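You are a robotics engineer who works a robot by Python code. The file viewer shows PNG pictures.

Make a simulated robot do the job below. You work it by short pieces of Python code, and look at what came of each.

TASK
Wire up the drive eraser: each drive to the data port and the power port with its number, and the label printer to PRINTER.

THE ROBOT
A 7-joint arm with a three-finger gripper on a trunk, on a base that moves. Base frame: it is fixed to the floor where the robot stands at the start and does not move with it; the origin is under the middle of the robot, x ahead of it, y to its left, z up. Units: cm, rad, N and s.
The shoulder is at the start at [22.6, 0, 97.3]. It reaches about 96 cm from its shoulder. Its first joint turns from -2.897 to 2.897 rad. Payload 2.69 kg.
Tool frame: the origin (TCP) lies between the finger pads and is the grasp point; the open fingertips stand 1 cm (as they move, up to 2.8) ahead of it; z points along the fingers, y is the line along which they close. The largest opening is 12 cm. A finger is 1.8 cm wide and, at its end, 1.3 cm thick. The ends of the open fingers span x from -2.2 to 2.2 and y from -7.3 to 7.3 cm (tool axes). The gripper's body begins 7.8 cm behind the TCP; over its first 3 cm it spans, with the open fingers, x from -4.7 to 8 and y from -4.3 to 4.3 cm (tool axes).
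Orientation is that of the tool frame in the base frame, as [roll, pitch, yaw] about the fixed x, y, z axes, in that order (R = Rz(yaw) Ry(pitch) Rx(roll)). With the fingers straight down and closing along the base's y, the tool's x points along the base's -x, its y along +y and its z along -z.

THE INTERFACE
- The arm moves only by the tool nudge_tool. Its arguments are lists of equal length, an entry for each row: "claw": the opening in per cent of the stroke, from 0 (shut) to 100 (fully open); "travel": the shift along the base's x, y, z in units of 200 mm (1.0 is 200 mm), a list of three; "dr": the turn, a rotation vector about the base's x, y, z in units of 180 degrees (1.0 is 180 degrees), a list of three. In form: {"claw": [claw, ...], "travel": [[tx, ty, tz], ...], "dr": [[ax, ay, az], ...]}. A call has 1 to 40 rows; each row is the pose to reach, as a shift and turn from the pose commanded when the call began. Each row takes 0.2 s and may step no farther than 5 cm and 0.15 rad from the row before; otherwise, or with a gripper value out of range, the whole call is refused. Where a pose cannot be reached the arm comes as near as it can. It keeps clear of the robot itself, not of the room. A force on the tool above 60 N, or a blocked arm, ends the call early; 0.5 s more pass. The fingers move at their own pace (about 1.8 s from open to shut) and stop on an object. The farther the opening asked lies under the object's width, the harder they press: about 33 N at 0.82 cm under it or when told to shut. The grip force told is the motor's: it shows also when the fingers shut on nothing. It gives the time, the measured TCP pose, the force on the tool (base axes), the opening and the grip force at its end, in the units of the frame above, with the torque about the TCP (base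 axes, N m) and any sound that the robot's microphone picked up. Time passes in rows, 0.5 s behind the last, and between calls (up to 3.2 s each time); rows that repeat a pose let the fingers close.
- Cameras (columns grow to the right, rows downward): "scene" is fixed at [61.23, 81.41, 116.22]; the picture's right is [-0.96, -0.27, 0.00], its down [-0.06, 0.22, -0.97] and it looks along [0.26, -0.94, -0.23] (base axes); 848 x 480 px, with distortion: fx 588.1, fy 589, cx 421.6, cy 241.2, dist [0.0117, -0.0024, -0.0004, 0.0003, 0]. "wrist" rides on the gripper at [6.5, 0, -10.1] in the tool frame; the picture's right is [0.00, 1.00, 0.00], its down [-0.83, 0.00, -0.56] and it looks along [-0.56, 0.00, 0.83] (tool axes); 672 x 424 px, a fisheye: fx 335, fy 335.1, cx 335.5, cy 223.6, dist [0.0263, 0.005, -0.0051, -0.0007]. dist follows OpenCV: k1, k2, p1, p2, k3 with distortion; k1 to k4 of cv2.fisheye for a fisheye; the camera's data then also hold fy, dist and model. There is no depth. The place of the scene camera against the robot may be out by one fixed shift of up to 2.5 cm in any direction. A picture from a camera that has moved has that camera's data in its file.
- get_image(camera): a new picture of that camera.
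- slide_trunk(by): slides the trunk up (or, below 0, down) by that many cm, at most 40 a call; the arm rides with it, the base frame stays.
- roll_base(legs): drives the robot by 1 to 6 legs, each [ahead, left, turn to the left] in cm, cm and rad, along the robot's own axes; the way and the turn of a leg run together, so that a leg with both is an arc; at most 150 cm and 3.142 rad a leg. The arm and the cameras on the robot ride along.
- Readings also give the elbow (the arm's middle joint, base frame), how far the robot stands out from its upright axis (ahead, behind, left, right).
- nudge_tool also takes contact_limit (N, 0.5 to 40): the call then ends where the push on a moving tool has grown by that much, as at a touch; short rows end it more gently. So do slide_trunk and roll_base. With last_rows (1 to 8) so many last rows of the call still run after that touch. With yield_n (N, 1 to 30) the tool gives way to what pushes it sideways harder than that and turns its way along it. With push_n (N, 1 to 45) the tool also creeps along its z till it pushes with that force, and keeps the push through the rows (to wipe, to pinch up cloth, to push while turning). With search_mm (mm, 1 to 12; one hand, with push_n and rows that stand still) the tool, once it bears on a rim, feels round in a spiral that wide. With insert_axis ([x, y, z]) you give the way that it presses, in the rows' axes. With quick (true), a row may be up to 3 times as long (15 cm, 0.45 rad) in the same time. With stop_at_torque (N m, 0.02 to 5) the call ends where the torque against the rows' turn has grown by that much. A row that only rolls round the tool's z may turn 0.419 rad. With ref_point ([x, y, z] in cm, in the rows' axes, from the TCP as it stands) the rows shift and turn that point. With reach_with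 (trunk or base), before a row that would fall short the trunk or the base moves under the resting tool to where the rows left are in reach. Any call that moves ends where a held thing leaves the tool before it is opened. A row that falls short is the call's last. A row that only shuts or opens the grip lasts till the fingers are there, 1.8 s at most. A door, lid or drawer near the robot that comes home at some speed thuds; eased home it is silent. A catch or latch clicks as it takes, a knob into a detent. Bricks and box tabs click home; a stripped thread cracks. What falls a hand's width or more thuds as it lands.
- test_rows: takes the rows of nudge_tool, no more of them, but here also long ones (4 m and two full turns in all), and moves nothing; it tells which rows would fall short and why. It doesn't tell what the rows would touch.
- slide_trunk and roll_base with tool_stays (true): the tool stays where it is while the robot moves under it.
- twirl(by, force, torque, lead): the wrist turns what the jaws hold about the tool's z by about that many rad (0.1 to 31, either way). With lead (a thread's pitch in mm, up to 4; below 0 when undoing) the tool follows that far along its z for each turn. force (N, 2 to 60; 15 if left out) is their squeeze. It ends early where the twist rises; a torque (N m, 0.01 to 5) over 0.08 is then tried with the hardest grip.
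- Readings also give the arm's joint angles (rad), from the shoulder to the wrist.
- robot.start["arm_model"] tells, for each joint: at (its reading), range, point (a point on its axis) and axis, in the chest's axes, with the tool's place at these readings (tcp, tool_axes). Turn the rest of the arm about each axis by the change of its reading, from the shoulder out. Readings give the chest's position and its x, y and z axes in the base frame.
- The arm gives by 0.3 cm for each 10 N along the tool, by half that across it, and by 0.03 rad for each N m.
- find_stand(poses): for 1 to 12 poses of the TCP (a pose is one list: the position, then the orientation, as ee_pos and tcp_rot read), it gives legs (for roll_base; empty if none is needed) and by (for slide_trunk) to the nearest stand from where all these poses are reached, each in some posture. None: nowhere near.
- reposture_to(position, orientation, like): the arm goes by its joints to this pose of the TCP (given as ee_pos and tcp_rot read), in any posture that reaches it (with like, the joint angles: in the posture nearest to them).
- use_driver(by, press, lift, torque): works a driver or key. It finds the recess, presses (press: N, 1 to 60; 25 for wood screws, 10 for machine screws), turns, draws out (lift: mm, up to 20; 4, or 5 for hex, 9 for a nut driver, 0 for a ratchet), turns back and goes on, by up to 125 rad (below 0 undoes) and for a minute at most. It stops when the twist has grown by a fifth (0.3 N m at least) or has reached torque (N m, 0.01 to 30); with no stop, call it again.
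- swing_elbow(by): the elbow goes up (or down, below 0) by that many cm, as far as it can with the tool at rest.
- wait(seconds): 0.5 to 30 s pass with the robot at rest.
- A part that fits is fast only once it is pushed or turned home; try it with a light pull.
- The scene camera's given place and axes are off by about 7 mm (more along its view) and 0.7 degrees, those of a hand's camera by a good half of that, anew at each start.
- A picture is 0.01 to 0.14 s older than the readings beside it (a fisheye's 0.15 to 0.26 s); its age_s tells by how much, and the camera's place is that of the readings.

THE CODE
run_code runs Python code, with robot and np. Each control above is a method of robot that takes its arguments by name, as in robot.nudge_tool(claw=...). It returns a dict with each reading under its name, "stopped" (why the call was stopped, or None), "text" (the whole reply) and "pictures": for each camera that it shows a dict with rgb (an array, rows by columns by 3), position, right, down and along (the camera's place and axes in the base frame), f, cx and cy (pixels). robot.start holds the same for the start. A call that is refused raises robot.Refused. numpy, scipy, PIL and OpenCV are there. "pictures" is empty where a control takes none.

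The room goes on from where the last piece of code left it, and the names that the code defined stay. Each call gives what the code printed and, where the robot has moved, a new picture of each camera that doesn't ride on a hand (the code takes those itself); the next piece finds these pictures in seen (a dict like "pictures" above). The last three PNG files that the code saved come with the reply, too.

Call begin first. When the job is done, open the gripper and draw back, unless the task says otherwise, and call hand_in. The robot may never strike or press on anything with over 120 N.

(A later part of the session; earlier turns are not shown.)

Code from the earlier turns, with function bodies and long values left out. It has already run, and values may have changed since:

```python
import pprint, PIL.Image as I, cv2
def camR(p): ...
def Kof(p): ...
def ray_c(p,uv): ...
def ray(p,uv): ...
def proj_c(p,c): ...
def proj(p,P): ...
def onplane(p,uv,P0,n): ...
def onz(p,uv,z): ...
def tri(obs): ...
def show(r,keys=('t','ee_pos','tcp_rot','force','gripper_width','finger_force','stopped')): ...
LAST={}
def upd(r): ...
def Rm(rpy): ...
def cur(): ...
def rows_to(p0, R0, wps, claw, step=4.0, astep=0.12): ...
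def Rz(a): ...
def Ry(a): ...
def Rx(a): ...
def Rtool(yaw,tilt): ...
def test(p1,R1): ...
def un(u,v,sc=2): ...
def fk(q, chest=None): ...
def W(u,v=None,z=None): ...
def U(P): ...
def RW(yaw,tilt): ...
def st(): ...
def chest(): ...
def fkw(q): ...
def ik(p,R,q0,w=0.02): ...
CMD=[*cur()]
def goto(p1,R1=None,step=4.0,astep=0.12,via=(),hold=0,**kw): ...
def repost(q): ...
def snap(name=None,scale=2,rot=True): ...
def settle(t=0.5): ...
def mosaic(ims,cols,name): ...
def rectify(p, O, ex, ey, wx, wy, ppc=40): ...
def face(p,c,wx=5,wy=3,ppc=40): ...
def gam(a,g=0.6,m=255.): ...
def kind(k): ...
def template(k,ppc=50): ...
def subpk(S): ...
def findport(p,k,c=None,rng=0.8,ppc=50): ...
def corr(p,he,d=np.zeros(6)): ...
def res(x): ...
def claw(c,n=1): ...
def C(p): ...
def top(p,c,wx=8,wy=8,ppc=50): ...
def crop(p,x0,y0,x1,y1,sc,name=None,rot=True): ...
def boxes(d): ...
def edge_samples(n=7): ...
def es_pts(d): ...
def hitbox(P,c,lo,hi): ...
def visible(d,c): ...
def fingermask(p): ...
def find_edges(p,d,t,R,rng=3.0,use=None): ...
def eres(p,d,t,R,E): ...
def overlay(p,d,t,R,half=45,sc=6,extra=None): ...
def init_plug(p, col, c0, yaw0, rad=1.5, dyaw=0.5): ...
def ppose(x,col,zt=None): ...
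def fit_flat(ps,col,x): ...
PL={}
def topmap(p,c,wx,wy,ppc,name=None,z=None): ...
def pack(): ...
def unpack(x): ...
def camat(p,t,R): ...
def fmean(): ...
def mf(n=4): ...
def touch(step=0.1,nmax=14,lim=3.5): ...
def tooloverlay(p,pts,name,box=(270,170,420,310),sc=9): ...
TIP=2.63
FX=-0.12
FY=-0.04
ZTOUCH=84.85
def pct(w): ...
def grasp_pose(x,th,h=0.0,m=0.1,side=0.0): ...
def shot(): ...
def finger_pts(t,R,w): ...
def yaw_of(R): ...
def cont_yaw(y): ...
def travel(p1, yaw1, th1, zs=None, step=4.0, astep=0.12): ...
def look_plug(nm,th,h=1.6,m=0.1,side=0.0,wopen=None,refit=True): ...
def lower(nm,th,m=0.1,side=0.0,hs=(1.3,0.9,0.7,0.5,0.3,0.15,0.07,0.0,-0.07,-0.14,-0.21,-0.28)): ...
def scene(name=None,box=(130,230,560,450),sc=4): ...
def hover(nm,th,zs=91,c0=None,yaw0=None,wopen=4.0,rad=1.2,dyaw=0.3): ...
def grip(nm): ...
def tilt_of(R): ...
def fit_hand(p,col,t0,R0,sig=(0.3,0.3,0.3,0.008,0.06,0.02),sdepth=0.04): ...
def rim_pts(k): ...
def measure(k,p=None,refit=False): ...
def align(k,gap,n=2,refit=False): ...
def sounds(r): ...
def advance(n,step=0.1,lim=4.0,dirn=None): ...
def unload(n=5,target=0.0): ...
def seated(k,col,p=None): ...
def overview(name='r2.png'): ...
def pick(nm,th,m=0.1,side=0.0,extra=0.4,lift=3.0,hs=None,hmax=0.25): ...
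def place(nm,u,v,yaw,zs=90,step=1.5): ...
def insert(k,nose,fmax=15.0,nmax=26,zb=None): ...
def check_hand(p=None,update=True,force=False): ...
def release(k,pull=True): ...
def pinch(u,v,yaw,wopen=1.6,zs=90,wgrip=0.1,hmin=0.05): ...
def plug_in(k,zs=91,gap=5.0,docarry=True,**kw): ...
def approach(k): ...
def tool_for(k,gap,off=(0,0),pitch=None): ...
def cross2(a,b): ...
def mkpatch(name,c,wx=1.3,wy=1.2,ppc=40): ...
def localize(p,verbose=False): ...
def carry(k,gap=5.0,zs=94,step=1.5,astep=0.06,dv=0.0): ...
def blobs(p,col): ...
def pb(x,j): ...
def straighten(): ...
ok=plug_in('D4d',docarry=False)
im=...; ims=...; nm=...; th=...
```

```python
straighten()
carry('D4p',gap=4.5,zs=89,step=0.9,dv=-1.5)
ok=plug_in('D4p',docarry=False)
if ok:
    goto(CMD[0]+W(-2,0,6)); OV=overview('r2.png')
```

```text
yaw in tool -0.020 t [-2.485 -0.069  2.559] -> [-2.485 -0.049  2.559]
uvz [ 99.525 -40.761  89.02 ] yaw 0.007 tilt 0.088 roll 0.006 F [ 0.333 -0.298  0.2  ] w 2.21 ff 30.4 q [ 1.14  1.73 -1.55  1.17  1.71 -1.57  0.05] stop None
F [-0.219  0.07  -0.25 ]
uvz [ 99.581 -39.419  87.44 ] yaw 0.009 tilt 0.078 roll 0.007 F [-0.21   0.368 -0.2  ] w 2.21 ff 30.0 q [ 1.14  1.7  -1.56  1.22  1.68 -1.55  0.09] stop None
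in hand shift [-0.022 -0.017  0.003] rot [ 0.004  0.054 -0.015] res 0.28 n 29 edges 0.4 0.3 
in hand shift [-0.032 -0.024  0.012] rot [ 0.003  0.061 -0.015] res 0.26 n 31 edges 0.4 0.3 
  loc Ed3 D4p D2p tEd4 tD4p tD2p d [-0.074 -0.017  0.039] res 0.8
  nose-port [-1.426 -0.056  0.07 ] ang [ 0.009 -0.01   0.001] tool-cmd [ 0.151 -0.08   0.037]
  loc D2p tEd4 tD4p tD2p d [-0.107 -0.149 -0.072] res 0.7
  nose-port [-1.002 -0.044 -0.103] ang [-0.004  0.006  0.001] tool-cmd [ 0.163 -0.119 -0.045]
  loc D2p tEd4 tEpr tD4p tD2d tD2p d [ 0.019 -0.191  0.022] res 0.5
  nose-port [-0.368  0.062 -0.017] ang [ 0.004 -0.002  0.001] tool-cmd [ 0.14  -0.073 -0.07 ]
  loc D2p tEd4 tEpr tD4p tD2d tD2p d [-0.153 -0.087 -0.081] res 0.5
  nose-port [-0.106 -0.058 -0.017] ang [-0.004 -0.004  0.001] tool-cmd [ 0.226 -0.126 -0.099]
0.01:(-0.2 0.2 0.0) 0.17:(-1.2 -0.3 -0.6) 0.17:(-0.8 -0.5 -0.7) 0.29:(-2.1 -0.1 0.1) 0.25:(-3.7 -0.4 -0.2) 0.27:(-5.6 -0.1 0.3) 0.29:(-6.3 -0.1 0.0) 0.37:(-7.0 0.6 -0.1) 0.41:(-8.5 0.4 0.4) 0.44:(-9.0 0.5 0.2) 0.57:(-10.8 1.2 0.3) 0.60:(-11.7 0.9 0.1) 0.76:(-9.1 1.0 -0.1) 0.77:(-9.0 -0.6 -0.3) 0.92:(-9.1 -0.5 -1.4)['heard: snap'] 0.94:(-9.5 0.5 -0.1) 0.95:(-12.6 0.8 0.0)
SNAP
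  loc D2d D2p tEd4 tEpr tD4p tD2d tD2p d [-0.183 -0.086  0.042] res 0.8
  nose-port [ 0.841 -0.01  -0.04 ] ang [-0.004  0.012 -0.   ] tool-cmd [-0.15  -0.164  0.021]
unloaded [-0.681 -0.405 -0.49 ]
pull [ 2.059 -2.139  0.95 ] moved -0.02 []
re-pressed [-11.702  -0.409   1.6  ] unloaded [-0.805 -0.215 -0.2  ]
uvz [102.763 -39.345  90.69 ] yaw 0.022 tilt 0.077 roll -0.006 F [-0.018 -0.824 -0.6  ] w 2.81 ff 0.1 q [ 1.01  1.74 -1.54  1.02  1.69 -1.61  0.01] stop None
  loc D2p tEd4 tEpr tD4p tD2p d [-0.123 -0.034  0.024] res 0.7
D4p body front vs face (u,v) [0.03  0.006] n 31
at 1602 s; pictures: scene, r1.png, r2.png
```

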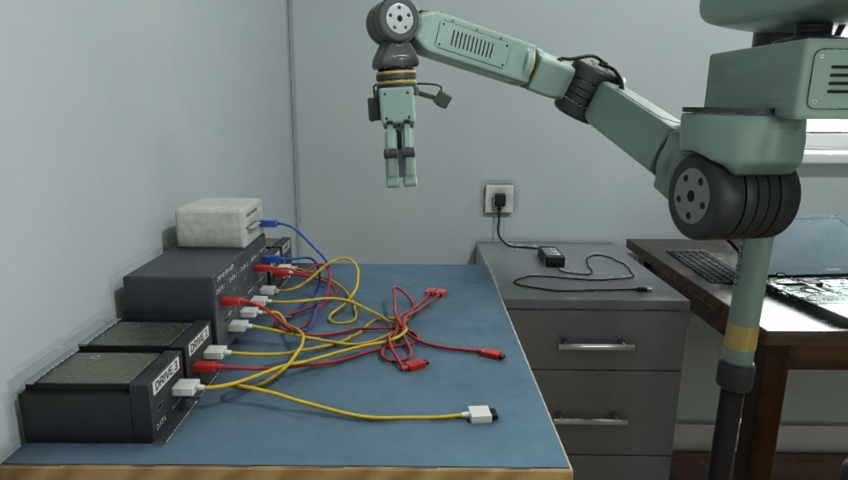

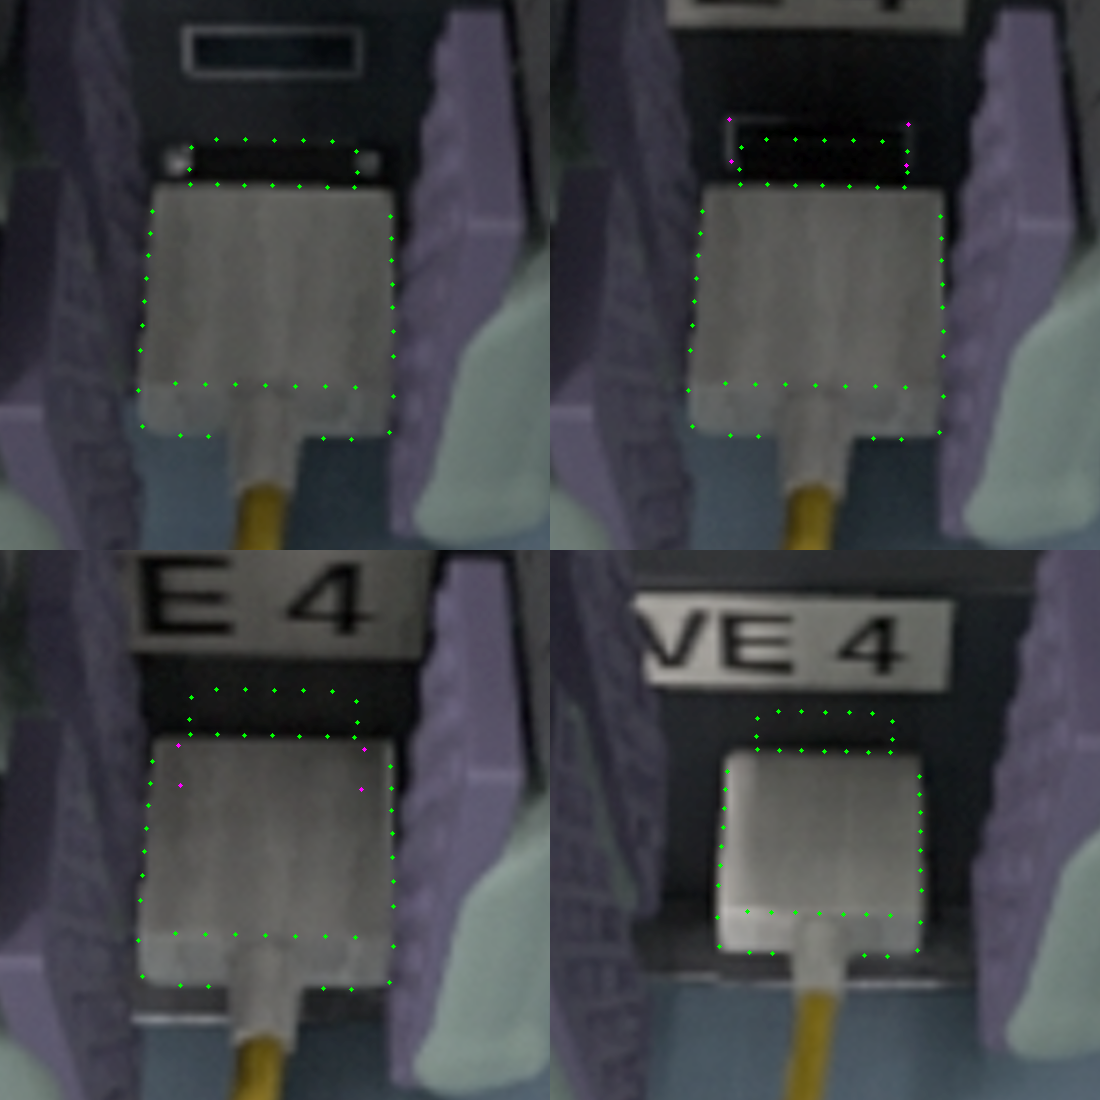

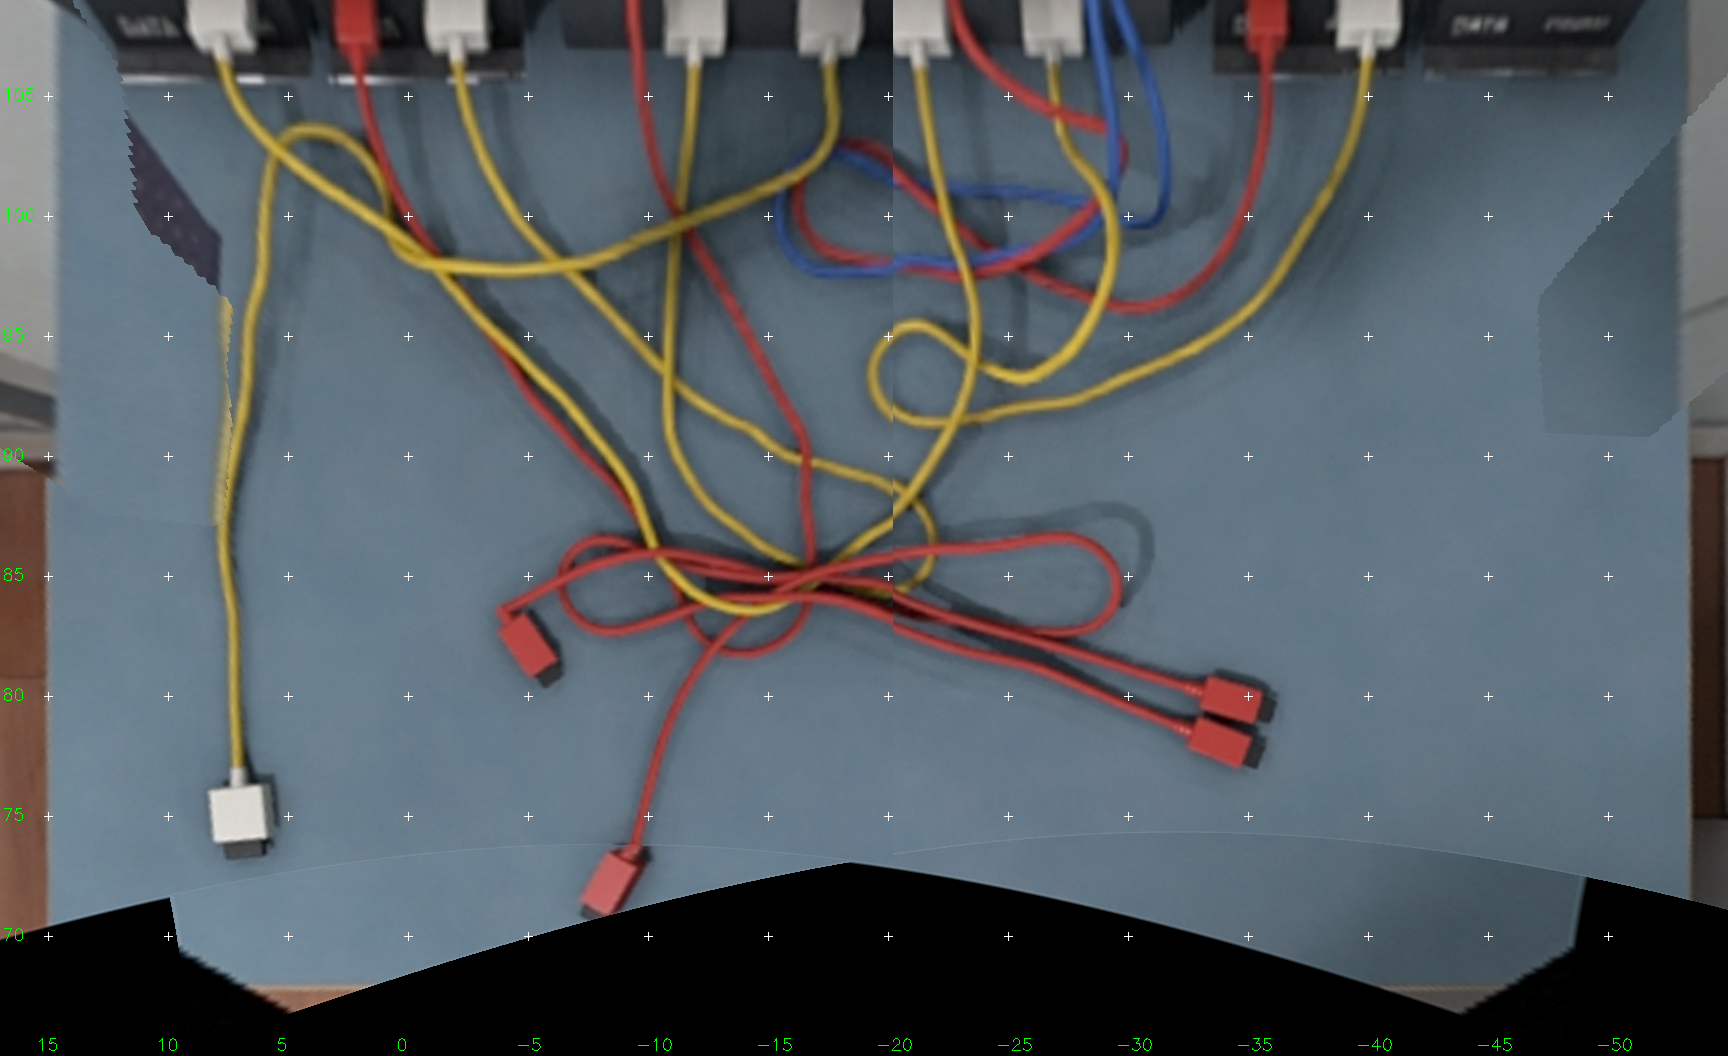

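```python
ps=overview('r2.png'); st()
```

```text
uvz [ 84.163 -31.918 102.83 ] yaw -0.005 tilt -0.074 roll 0.006 F [ 0.666 -0.597  0.   ] w 11.96 ff 0.1 q [ 1.4   1.9  -1.27  1.66  1.96 -1.89  0.38] stop None
at 1608 s; pictures: scene, r2.png
```

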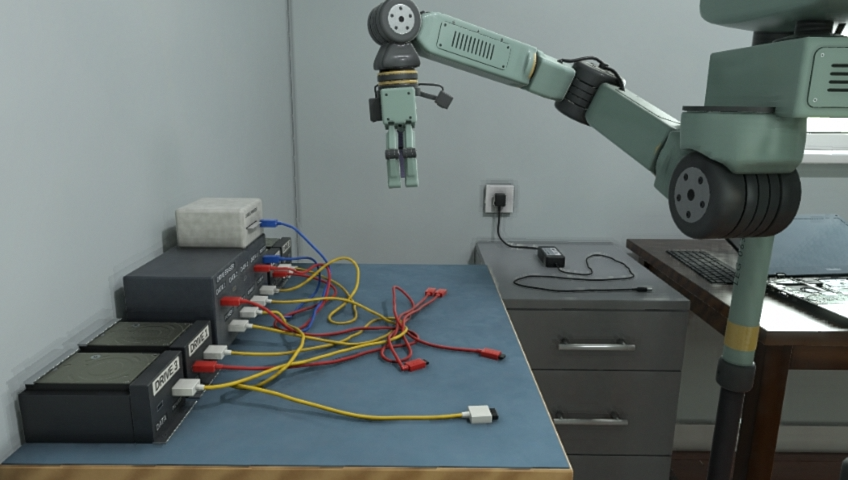

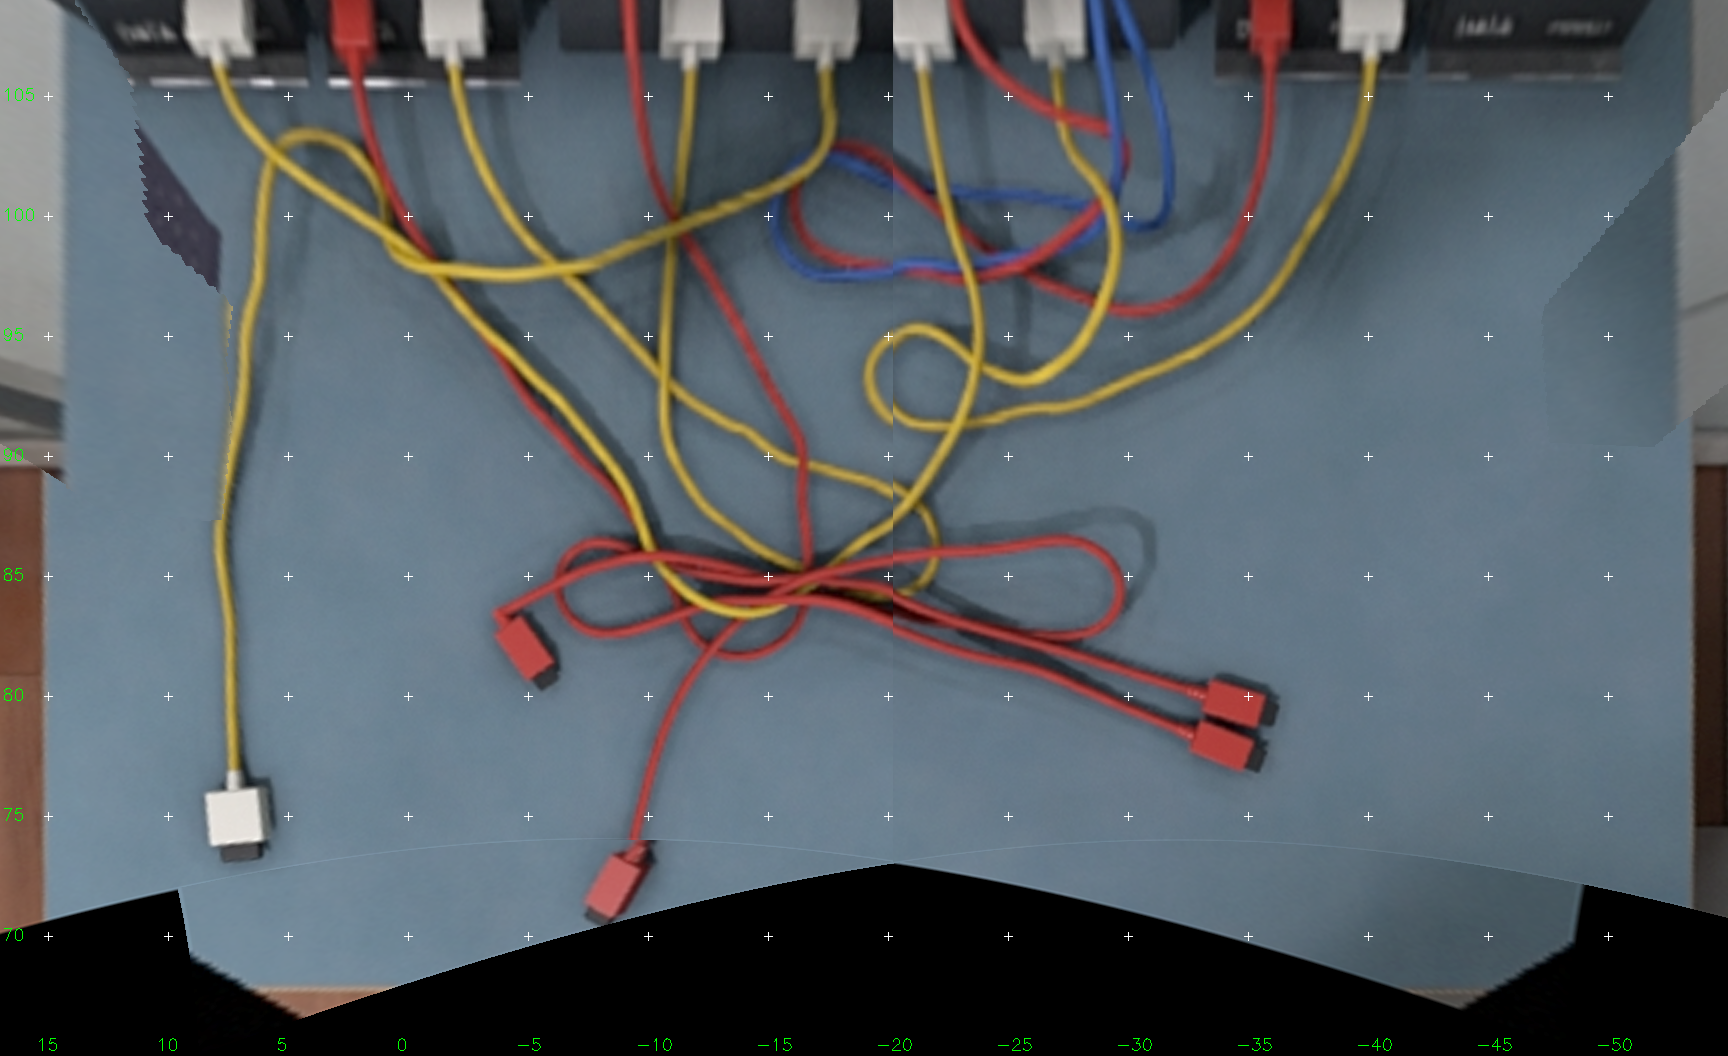

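```python
ims=[]
for (u,v,yaw) in ((84,-15,0.0),(84,-15,-1.57),(84,-15,1.57)):
    travel(W(u,v,93),yaw,0.0,zs=95); p=shot(); st()
    ims.append(crop(p,170,20,500,300,2.6))
mosaic(ims,2,'r1.png')
```

```text
uvz [ 84.363 -14.951  92.87 ] yaw -0.001 tilt 0.003 roll 0.005 F [ 0.307 -0.395  0.1  ] w 11.96 ff 0.0 q [ 1.23  1.85 -1.39  2.05  1.9  -1.59  0.86] stop None
uvz [ 84.267 -14.997  93.02 ] yaw -1.570 tilt 0.005 roll 0.004 F [ 0.535  0.061 -0.7  ] w 11.96 ff 0.1 q [ 1.23  1.88 -1.4   2.05  1.92 -1.57  2.42] stop None
uvz [ 84.113 -15.069  92.88 ] yaw 1.571 tilt 0.005 roll 0.009 F [ 0.447 -0.64   0.3  ] w 11.96 ff 0.1 q [ 1.21  1.75 -1.33  2.04  1.85 -1.7  -0.69] stop None
at 1624 s; pictures: scene, r1.png
```

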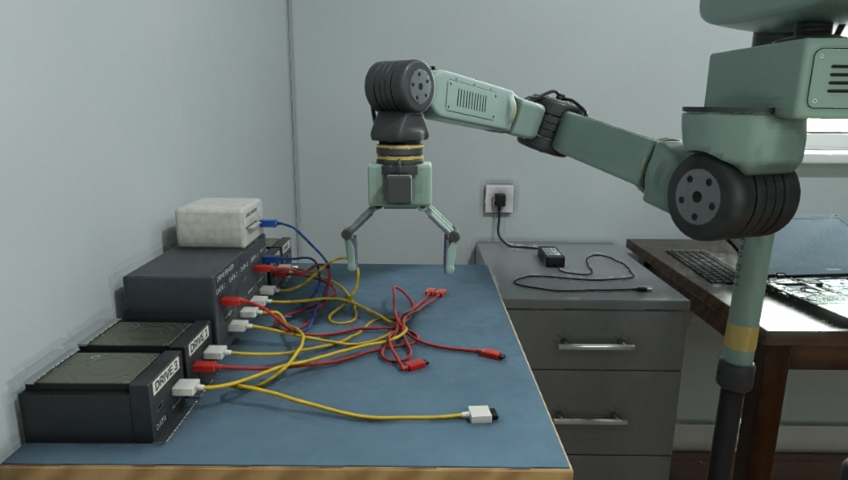

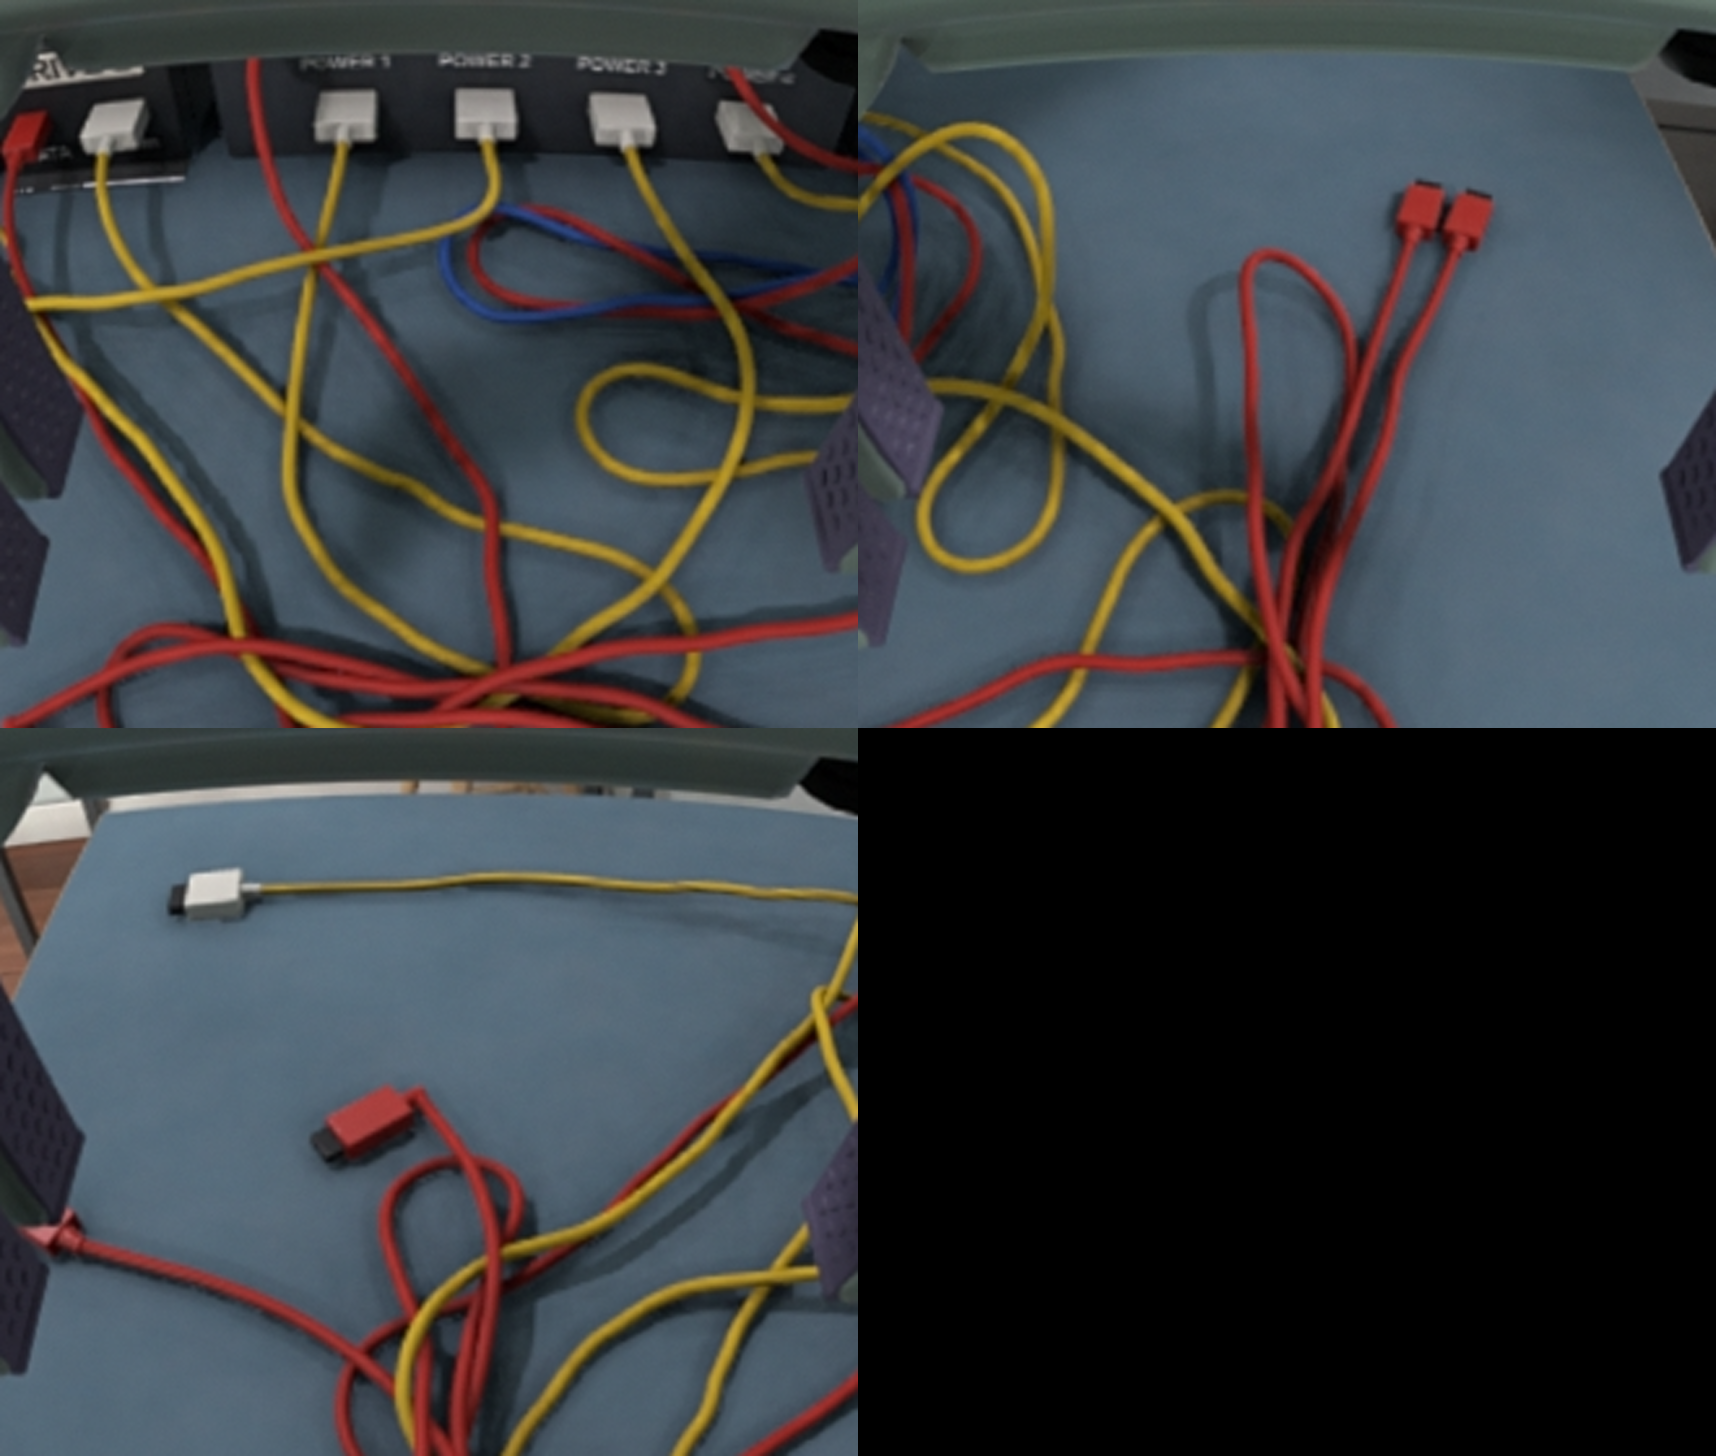

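```python
ims=[]
for (u,v,yaw) in ((84,-15,1.57),(84,-15,0.0),(84,-15,-1.57),(84,-15,3.14)):
    travel(W(u-2.5*np.cos(yaw),v-2.5*np.sin(yaw),90.5),yaw,0.0,zs=94); p=shot()
    uv=proj(p['world'],W(u,v,83)[None])[0]
    ims.append(crop(p,int(uv[0]-140),int(uv[1]-110),int(uv[0]+140),int(uv[1]+110),3.1))
st(); mosaic(ims,2,'r1.png')
```

```text
uvz [ 87.029 -14.944  90.52 ] yaw 3.138 tilt 0.009 roll 0.006 F [0.535 0.061 0.3  ] w 11.96 ff 0.1 q [ 1.15  1.71 -1.4   1.97  1.77 -1.68 -2.28] stop None
at 1649 s; pictures: scene, r1.png
```

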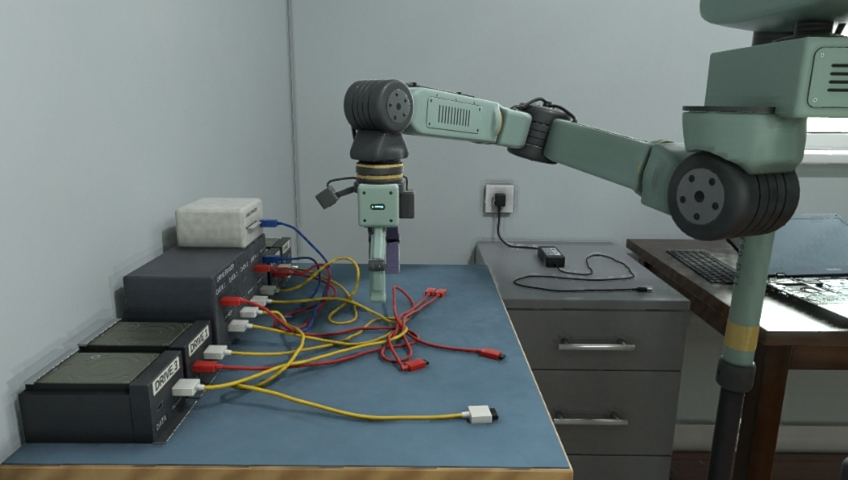

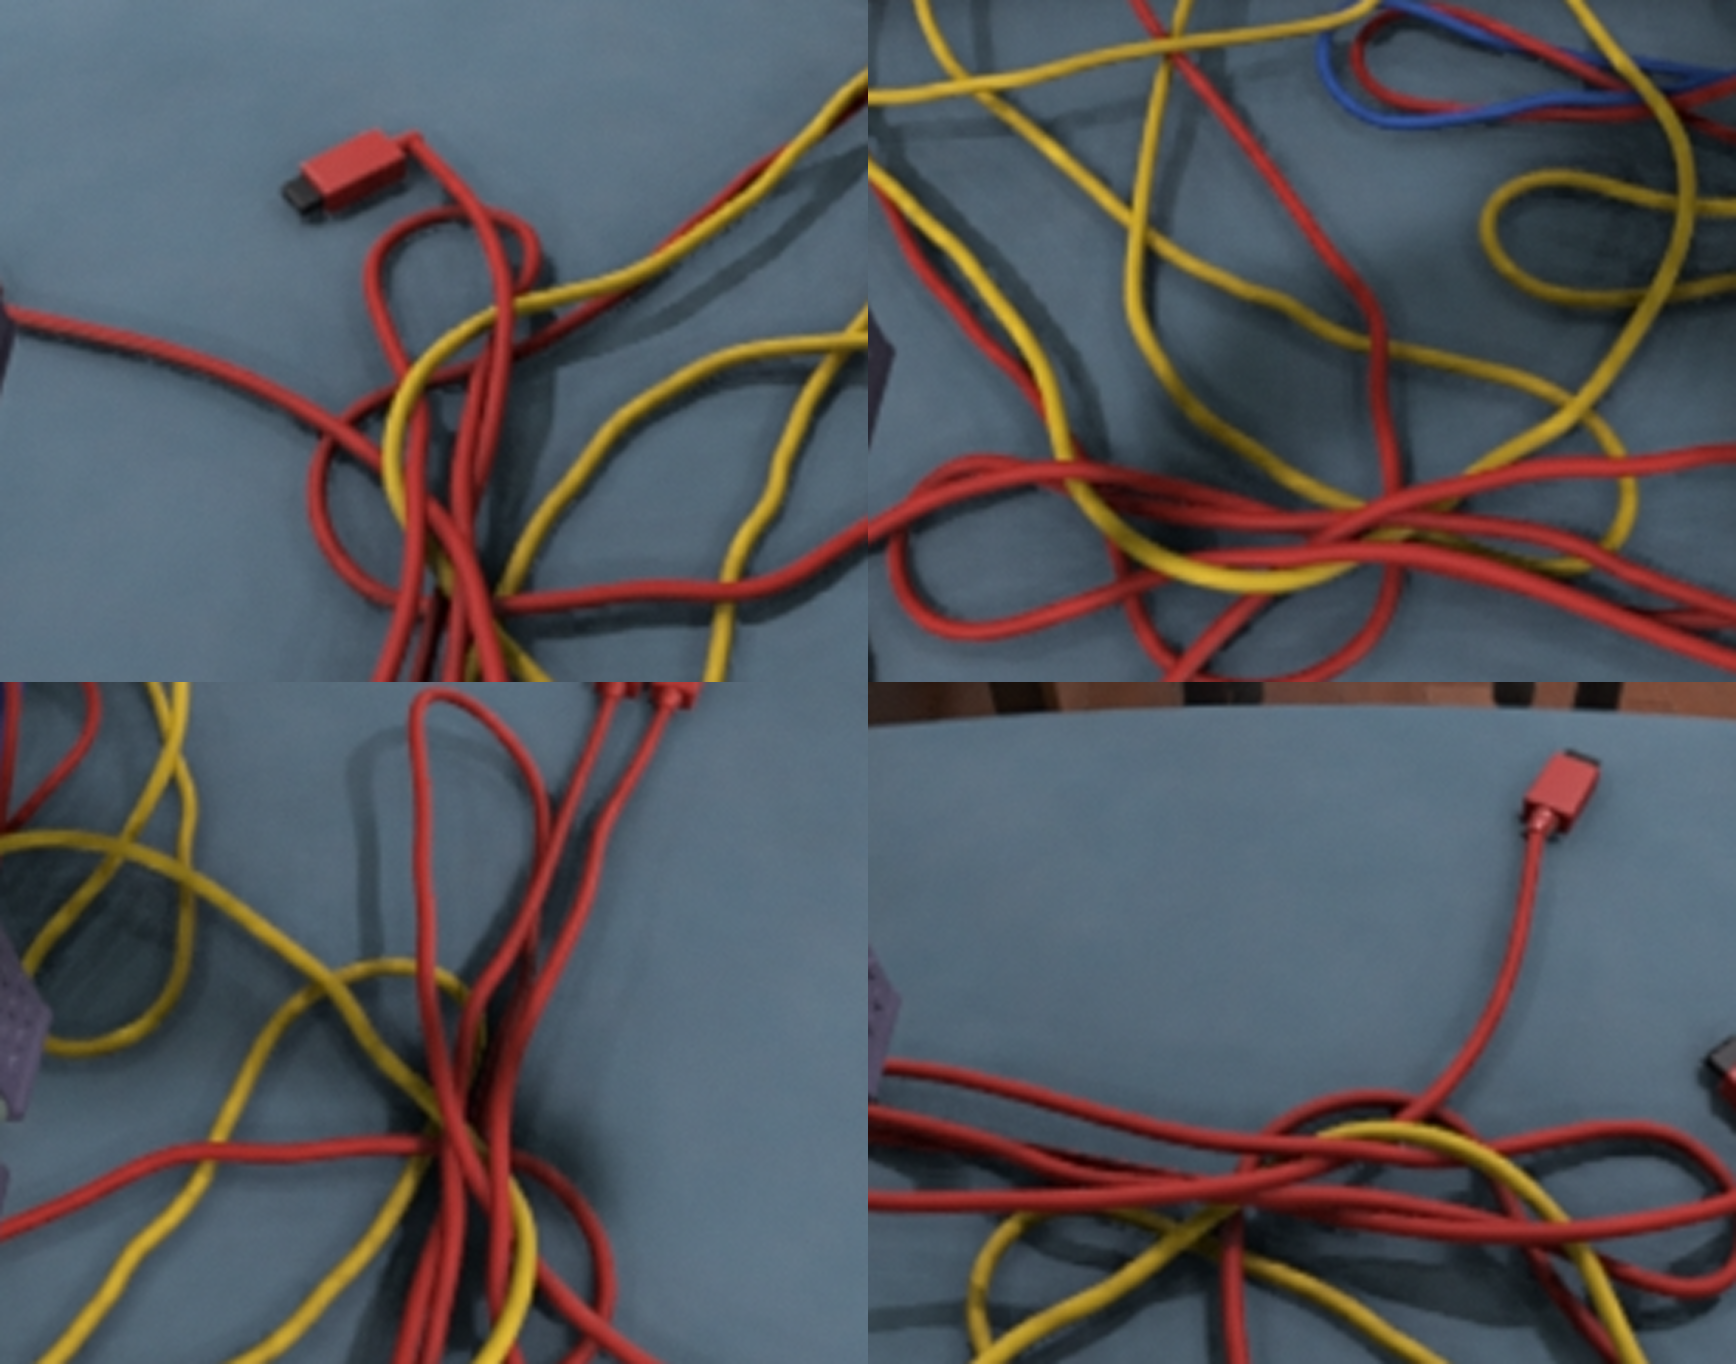

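```python
im1=hover('Rc1',0.07,zs=93,c0=(79.8,-34.3),yaw0=-1.82,wopen=5,rad=0.6,dyaw=0.2)
im2=hover('Rc2',0.07,zs=88,c0=(78.0,-33.8),yaw0=-1.88,wopen=5,rad=0.6,dyaw=0.2)
mosaic([im1,im2],2,'r1.png'); print(FX,FY,TIP)
```

```text
Rc1 guess [ 79.505 -35.458  -1.82 ] init [ 78.977 -35.447  -1.86 ] 0.59 fit [ 78.989 -35.394  -1.857] res 0.22 n 37
Rc1 was [ 78.989 -35.394  -1.857] now [ 79.002 -35.366  -1.852] res 0.36 n 41
uvz [ 80.099 -32.943  86.93 ] yaw -1.852 tilt 0.073 roll 0.004 F [-1.237  0.027 -0.2  ] w 4.93 ff 0.0 q [ 1.58  1.85 -1.56  2.03  1.76 -1.5   2.3 ] stop None
Rc2 guess [ 77.636 -34.938  -1.88 ] init [ 77.017 -35.049  -1.92 ] 0.59 fit [ 77.028 -34.934  -1.952] res 0.31 n 38
Rc2 was [ 77.028 -34.934  -1.952] now [ 77.102 -34.825  -1.961] res 0.29 n 34
uvz [ 78.369 -32.709  86.7  ] yaw -1.950 tilt 0.073 roll 0.004 F [ 0.509 -0.035  0.9  ] w 4.93 ff 0.0 q [ 1.62  1.86 -1.56  2.08  1.78 -1.49  2.4 ] stop None
-0.12 -0.04 2.63
at 1668 s; pictures: scene, r1.png
```

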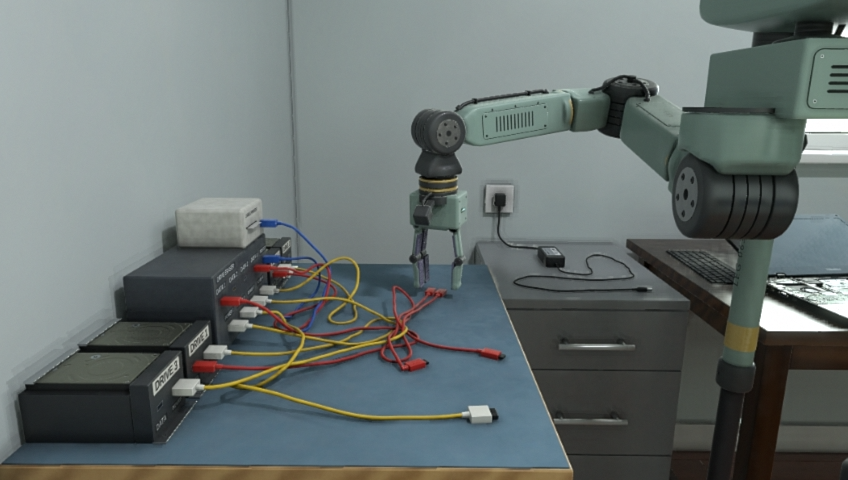

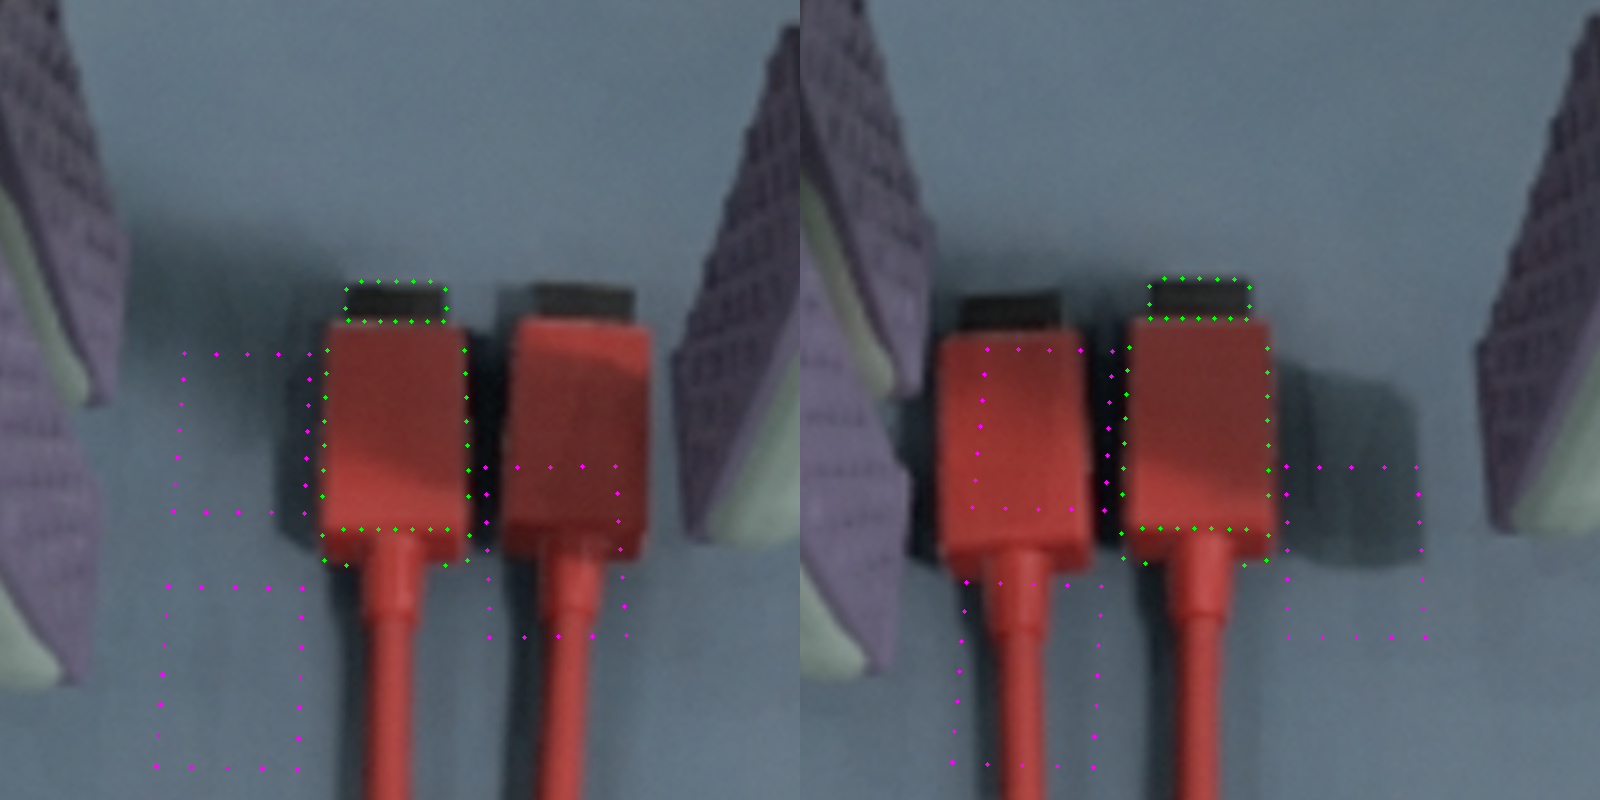

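```python
x=PL['Rc2'][1]; d=np.array([np.cos(x[2]),np.sin(x[2])]); l=np.array([-d[1],d[0]])
c=x[:2]-1.2*d; t=c+(4.93/2-0.4-FY)*l+FX*d
goto(W(t[0],t[1],ZTOUCH+2.0),RW(x[2],0.0),step=1)
for h in (1.3,1.1,0.95,0.85,0.77,0.7,0.63,0.56,0.49,0.42,0.35,0.28):
    goto(W(t[0],t[1],ZTOUCH+h)); f=mf(5)
    if f[2]>1.3: break
print(h,f)
a=crop(shot(),200,130,470,340,3)
if f[2]>1.3:
    for i in range(4):
        goto(CMD[0]+W(-l[0],-l[1],0),step=0.3); f=mf(5); print(f)
        goto(CMD[0]+[0,0,np.clip((f[2]-2)/40,-0.05,0.1)])
b=crop(shot(),200,130,470,340,3)
goto(CMD[0]+[0,0,3],step=0.6); c_=crop(shot(),200,130,470,340,3)
mosaic([a,b,c_],2,'r1.png'); st()
```

```text
0.7 [0.648 0.248 1.85 ]
[ 0.135 -0.151  0.23 ]
[-0.161 -0.06  -0.21 ]
[ 1.191 -0.346  2.75 ]
[ 1.37 -0.26  2.74]
uvz [ 76.18  -32.867  88.47 ] yaw -1.964 tilt 0.009 roll 0.009 F [ 0.842  0.806 -1.3  ] w 4.91 ff 0.1 q [ 1.72  1.85 -1.49  2.11  1.84 -1.49  2.37] stop None
at 1691 s; pictures: scene, r1.png
```

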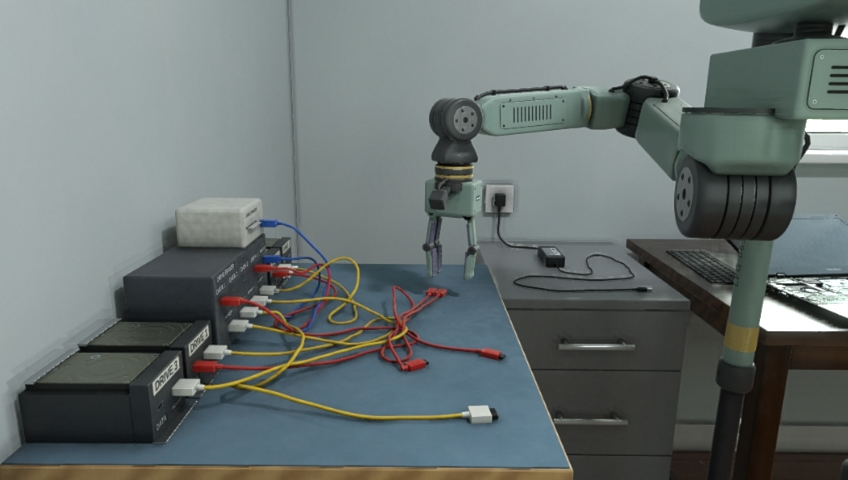

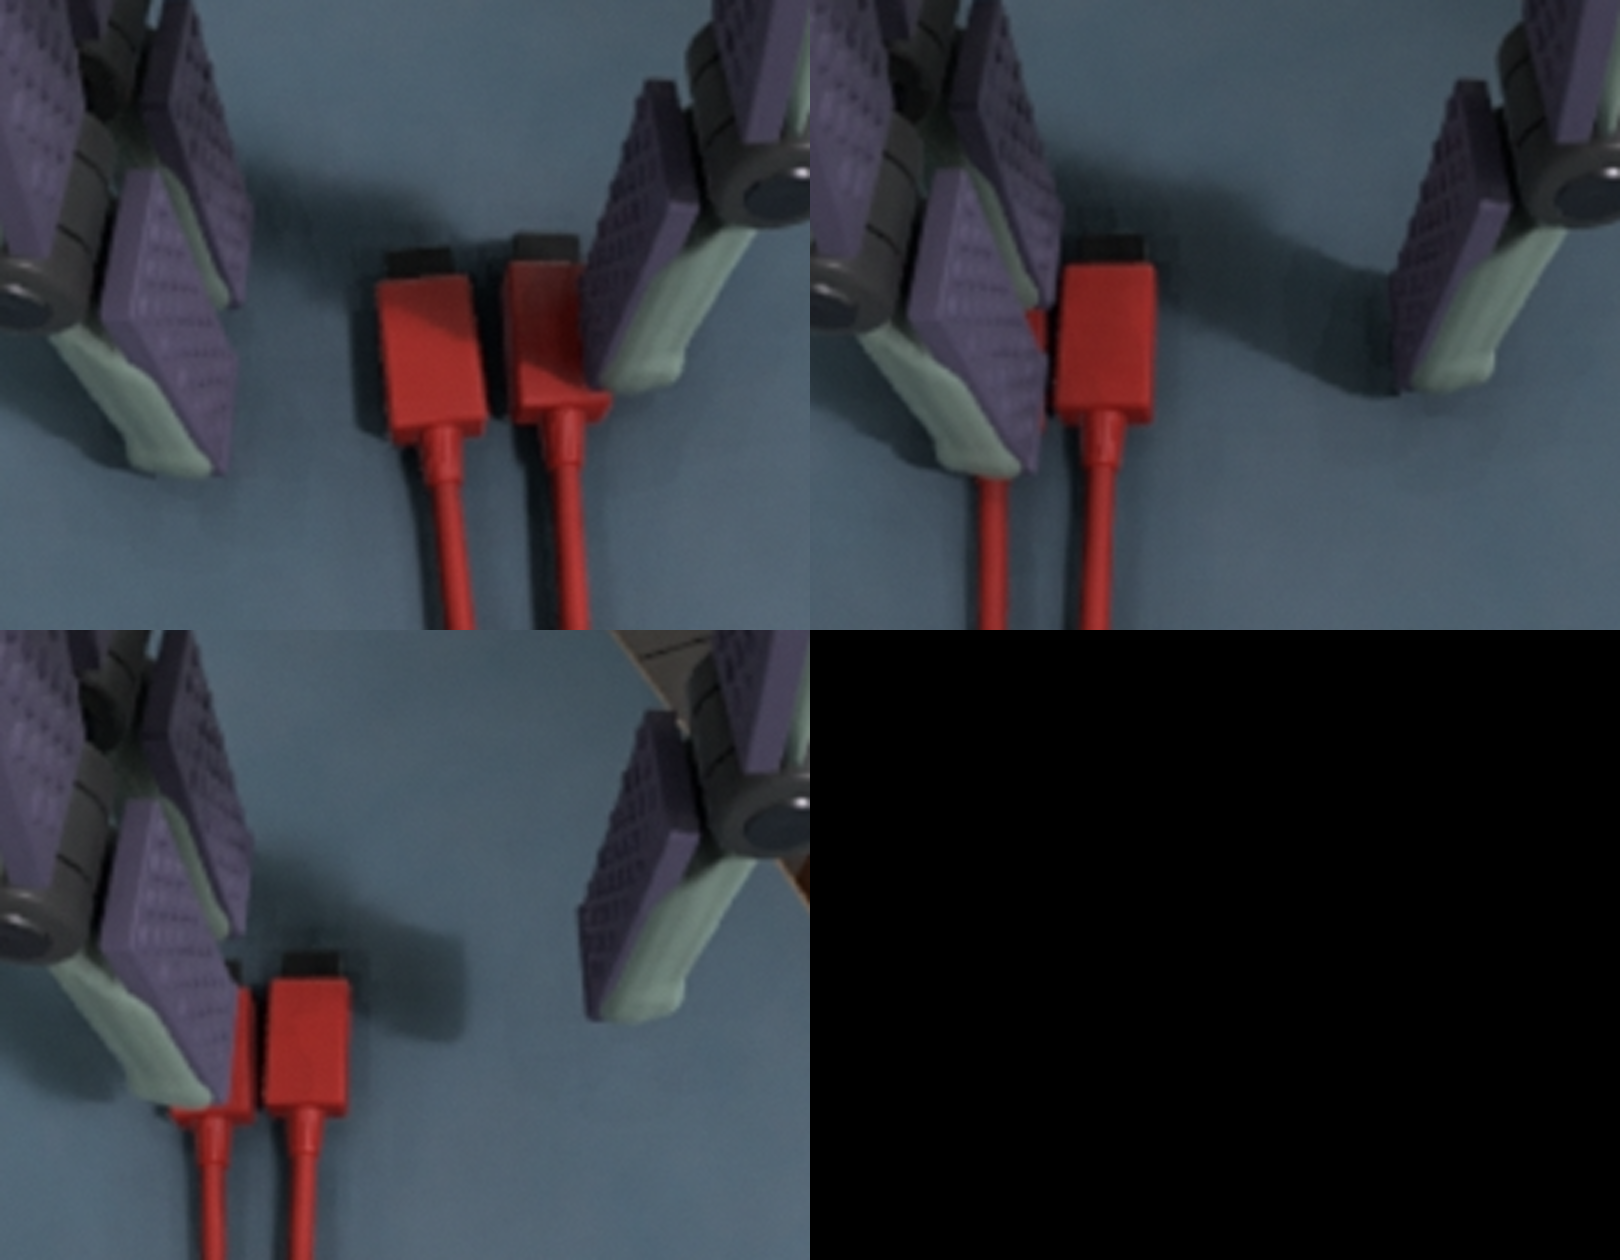

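```python
x=PL['Rc2'][1]
im2=hover('Rc2',0.0,zs=88.5,wopen=6.5,rad=0.5,dyaw=0.15)
x=PL['Rc2'][1]; d=np.array([np.cos(x[2]),np.sin(x[2])]); l=np.array([-d[1],d[0]])
w=LAST['gripper_width']; c=x[:2]-1.2*d; t=c+(w/2+0.3-FY)*l+FX*d
goto(W(t[0],t[1],ZTOUCH+1.8),RW(x[2],0.0),step=1)
for h in (1.3,1.1,0.95,0.85,0.77,0.7,0.63,0.56,0.49,0.42,0.35,0.28,0.21,0.14):
    goto(W(t[0],t[1],ZTOUCH+h)); f=mf(5)
    if f[2]>2.0: break
print(h,f)
a=crop(shot(),200,130,470,340,3)
if f[2]>2.0:
    for i in range(7):
        goto(CMD[0]+0.5*W(-l[0],-l[1],0),step=0.25); f=mf(5); print(f)
        goto(CMD[0]+[0,0,np.clip((f[2]-3)/40,-0.06,0.1)])
b=crop(shot(),200,130,470,340,3)
goto(CMD[0]+[0,0,3],step=0.6); goto(CMD[0]+2*W(-l[0],-l[1],0)); c_=crop(shot(),200,130,470,340,3)
mosaic([a,b,c_],2,'r1.png'); st()
```

```text
Rc2 guess [ 77.102 -34.825  -1.961] init [ 77.003 -34.917  -1.951] 0.56 fit [ 77.03  -34.836  -1.956] res 0.18 n 41
Rc2 was [ 77.03  -34.836  -1.956] now [ 76.954 -34.866  -1.945] res 0.18 n 41
uvz [ 78.252 -32.646  86.73 ] yaw -1.955 tilt 0.003 roll 0.003 F [ 0.14  -0.246  0.9  ] w 6.41 ff 0.0 q [ 1.65  1.83 -1.55  2.07  1.8  -1.47  2.37] stop None
0.56 [ 0.331 -0.267  2.17 ]
[0.087 0.204 0.34 ]
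[ 0.185 -0.196  2.14 ]
[ 0.035 -0.175  0.04 ]
[ 0.229 -0.073  0.1  ]
[ 0.081 -0.084  0.14 ]
[-0.153 -0.103  0.14 ]
[ 0.071 -0.082  0.08 ]
uvz [ 75.953 -32.94   88.07 ] yaw -1.948 tilt 0.008 roll 0.006 F [-0.535 -0.061 -0.6  ] w 6.4 ff 0.0 q [ 1.73  1.84 -1.5   2.12  1.83 -1.49  2.35] stop None
at 1730 s; pictures: scene, r1.png
```

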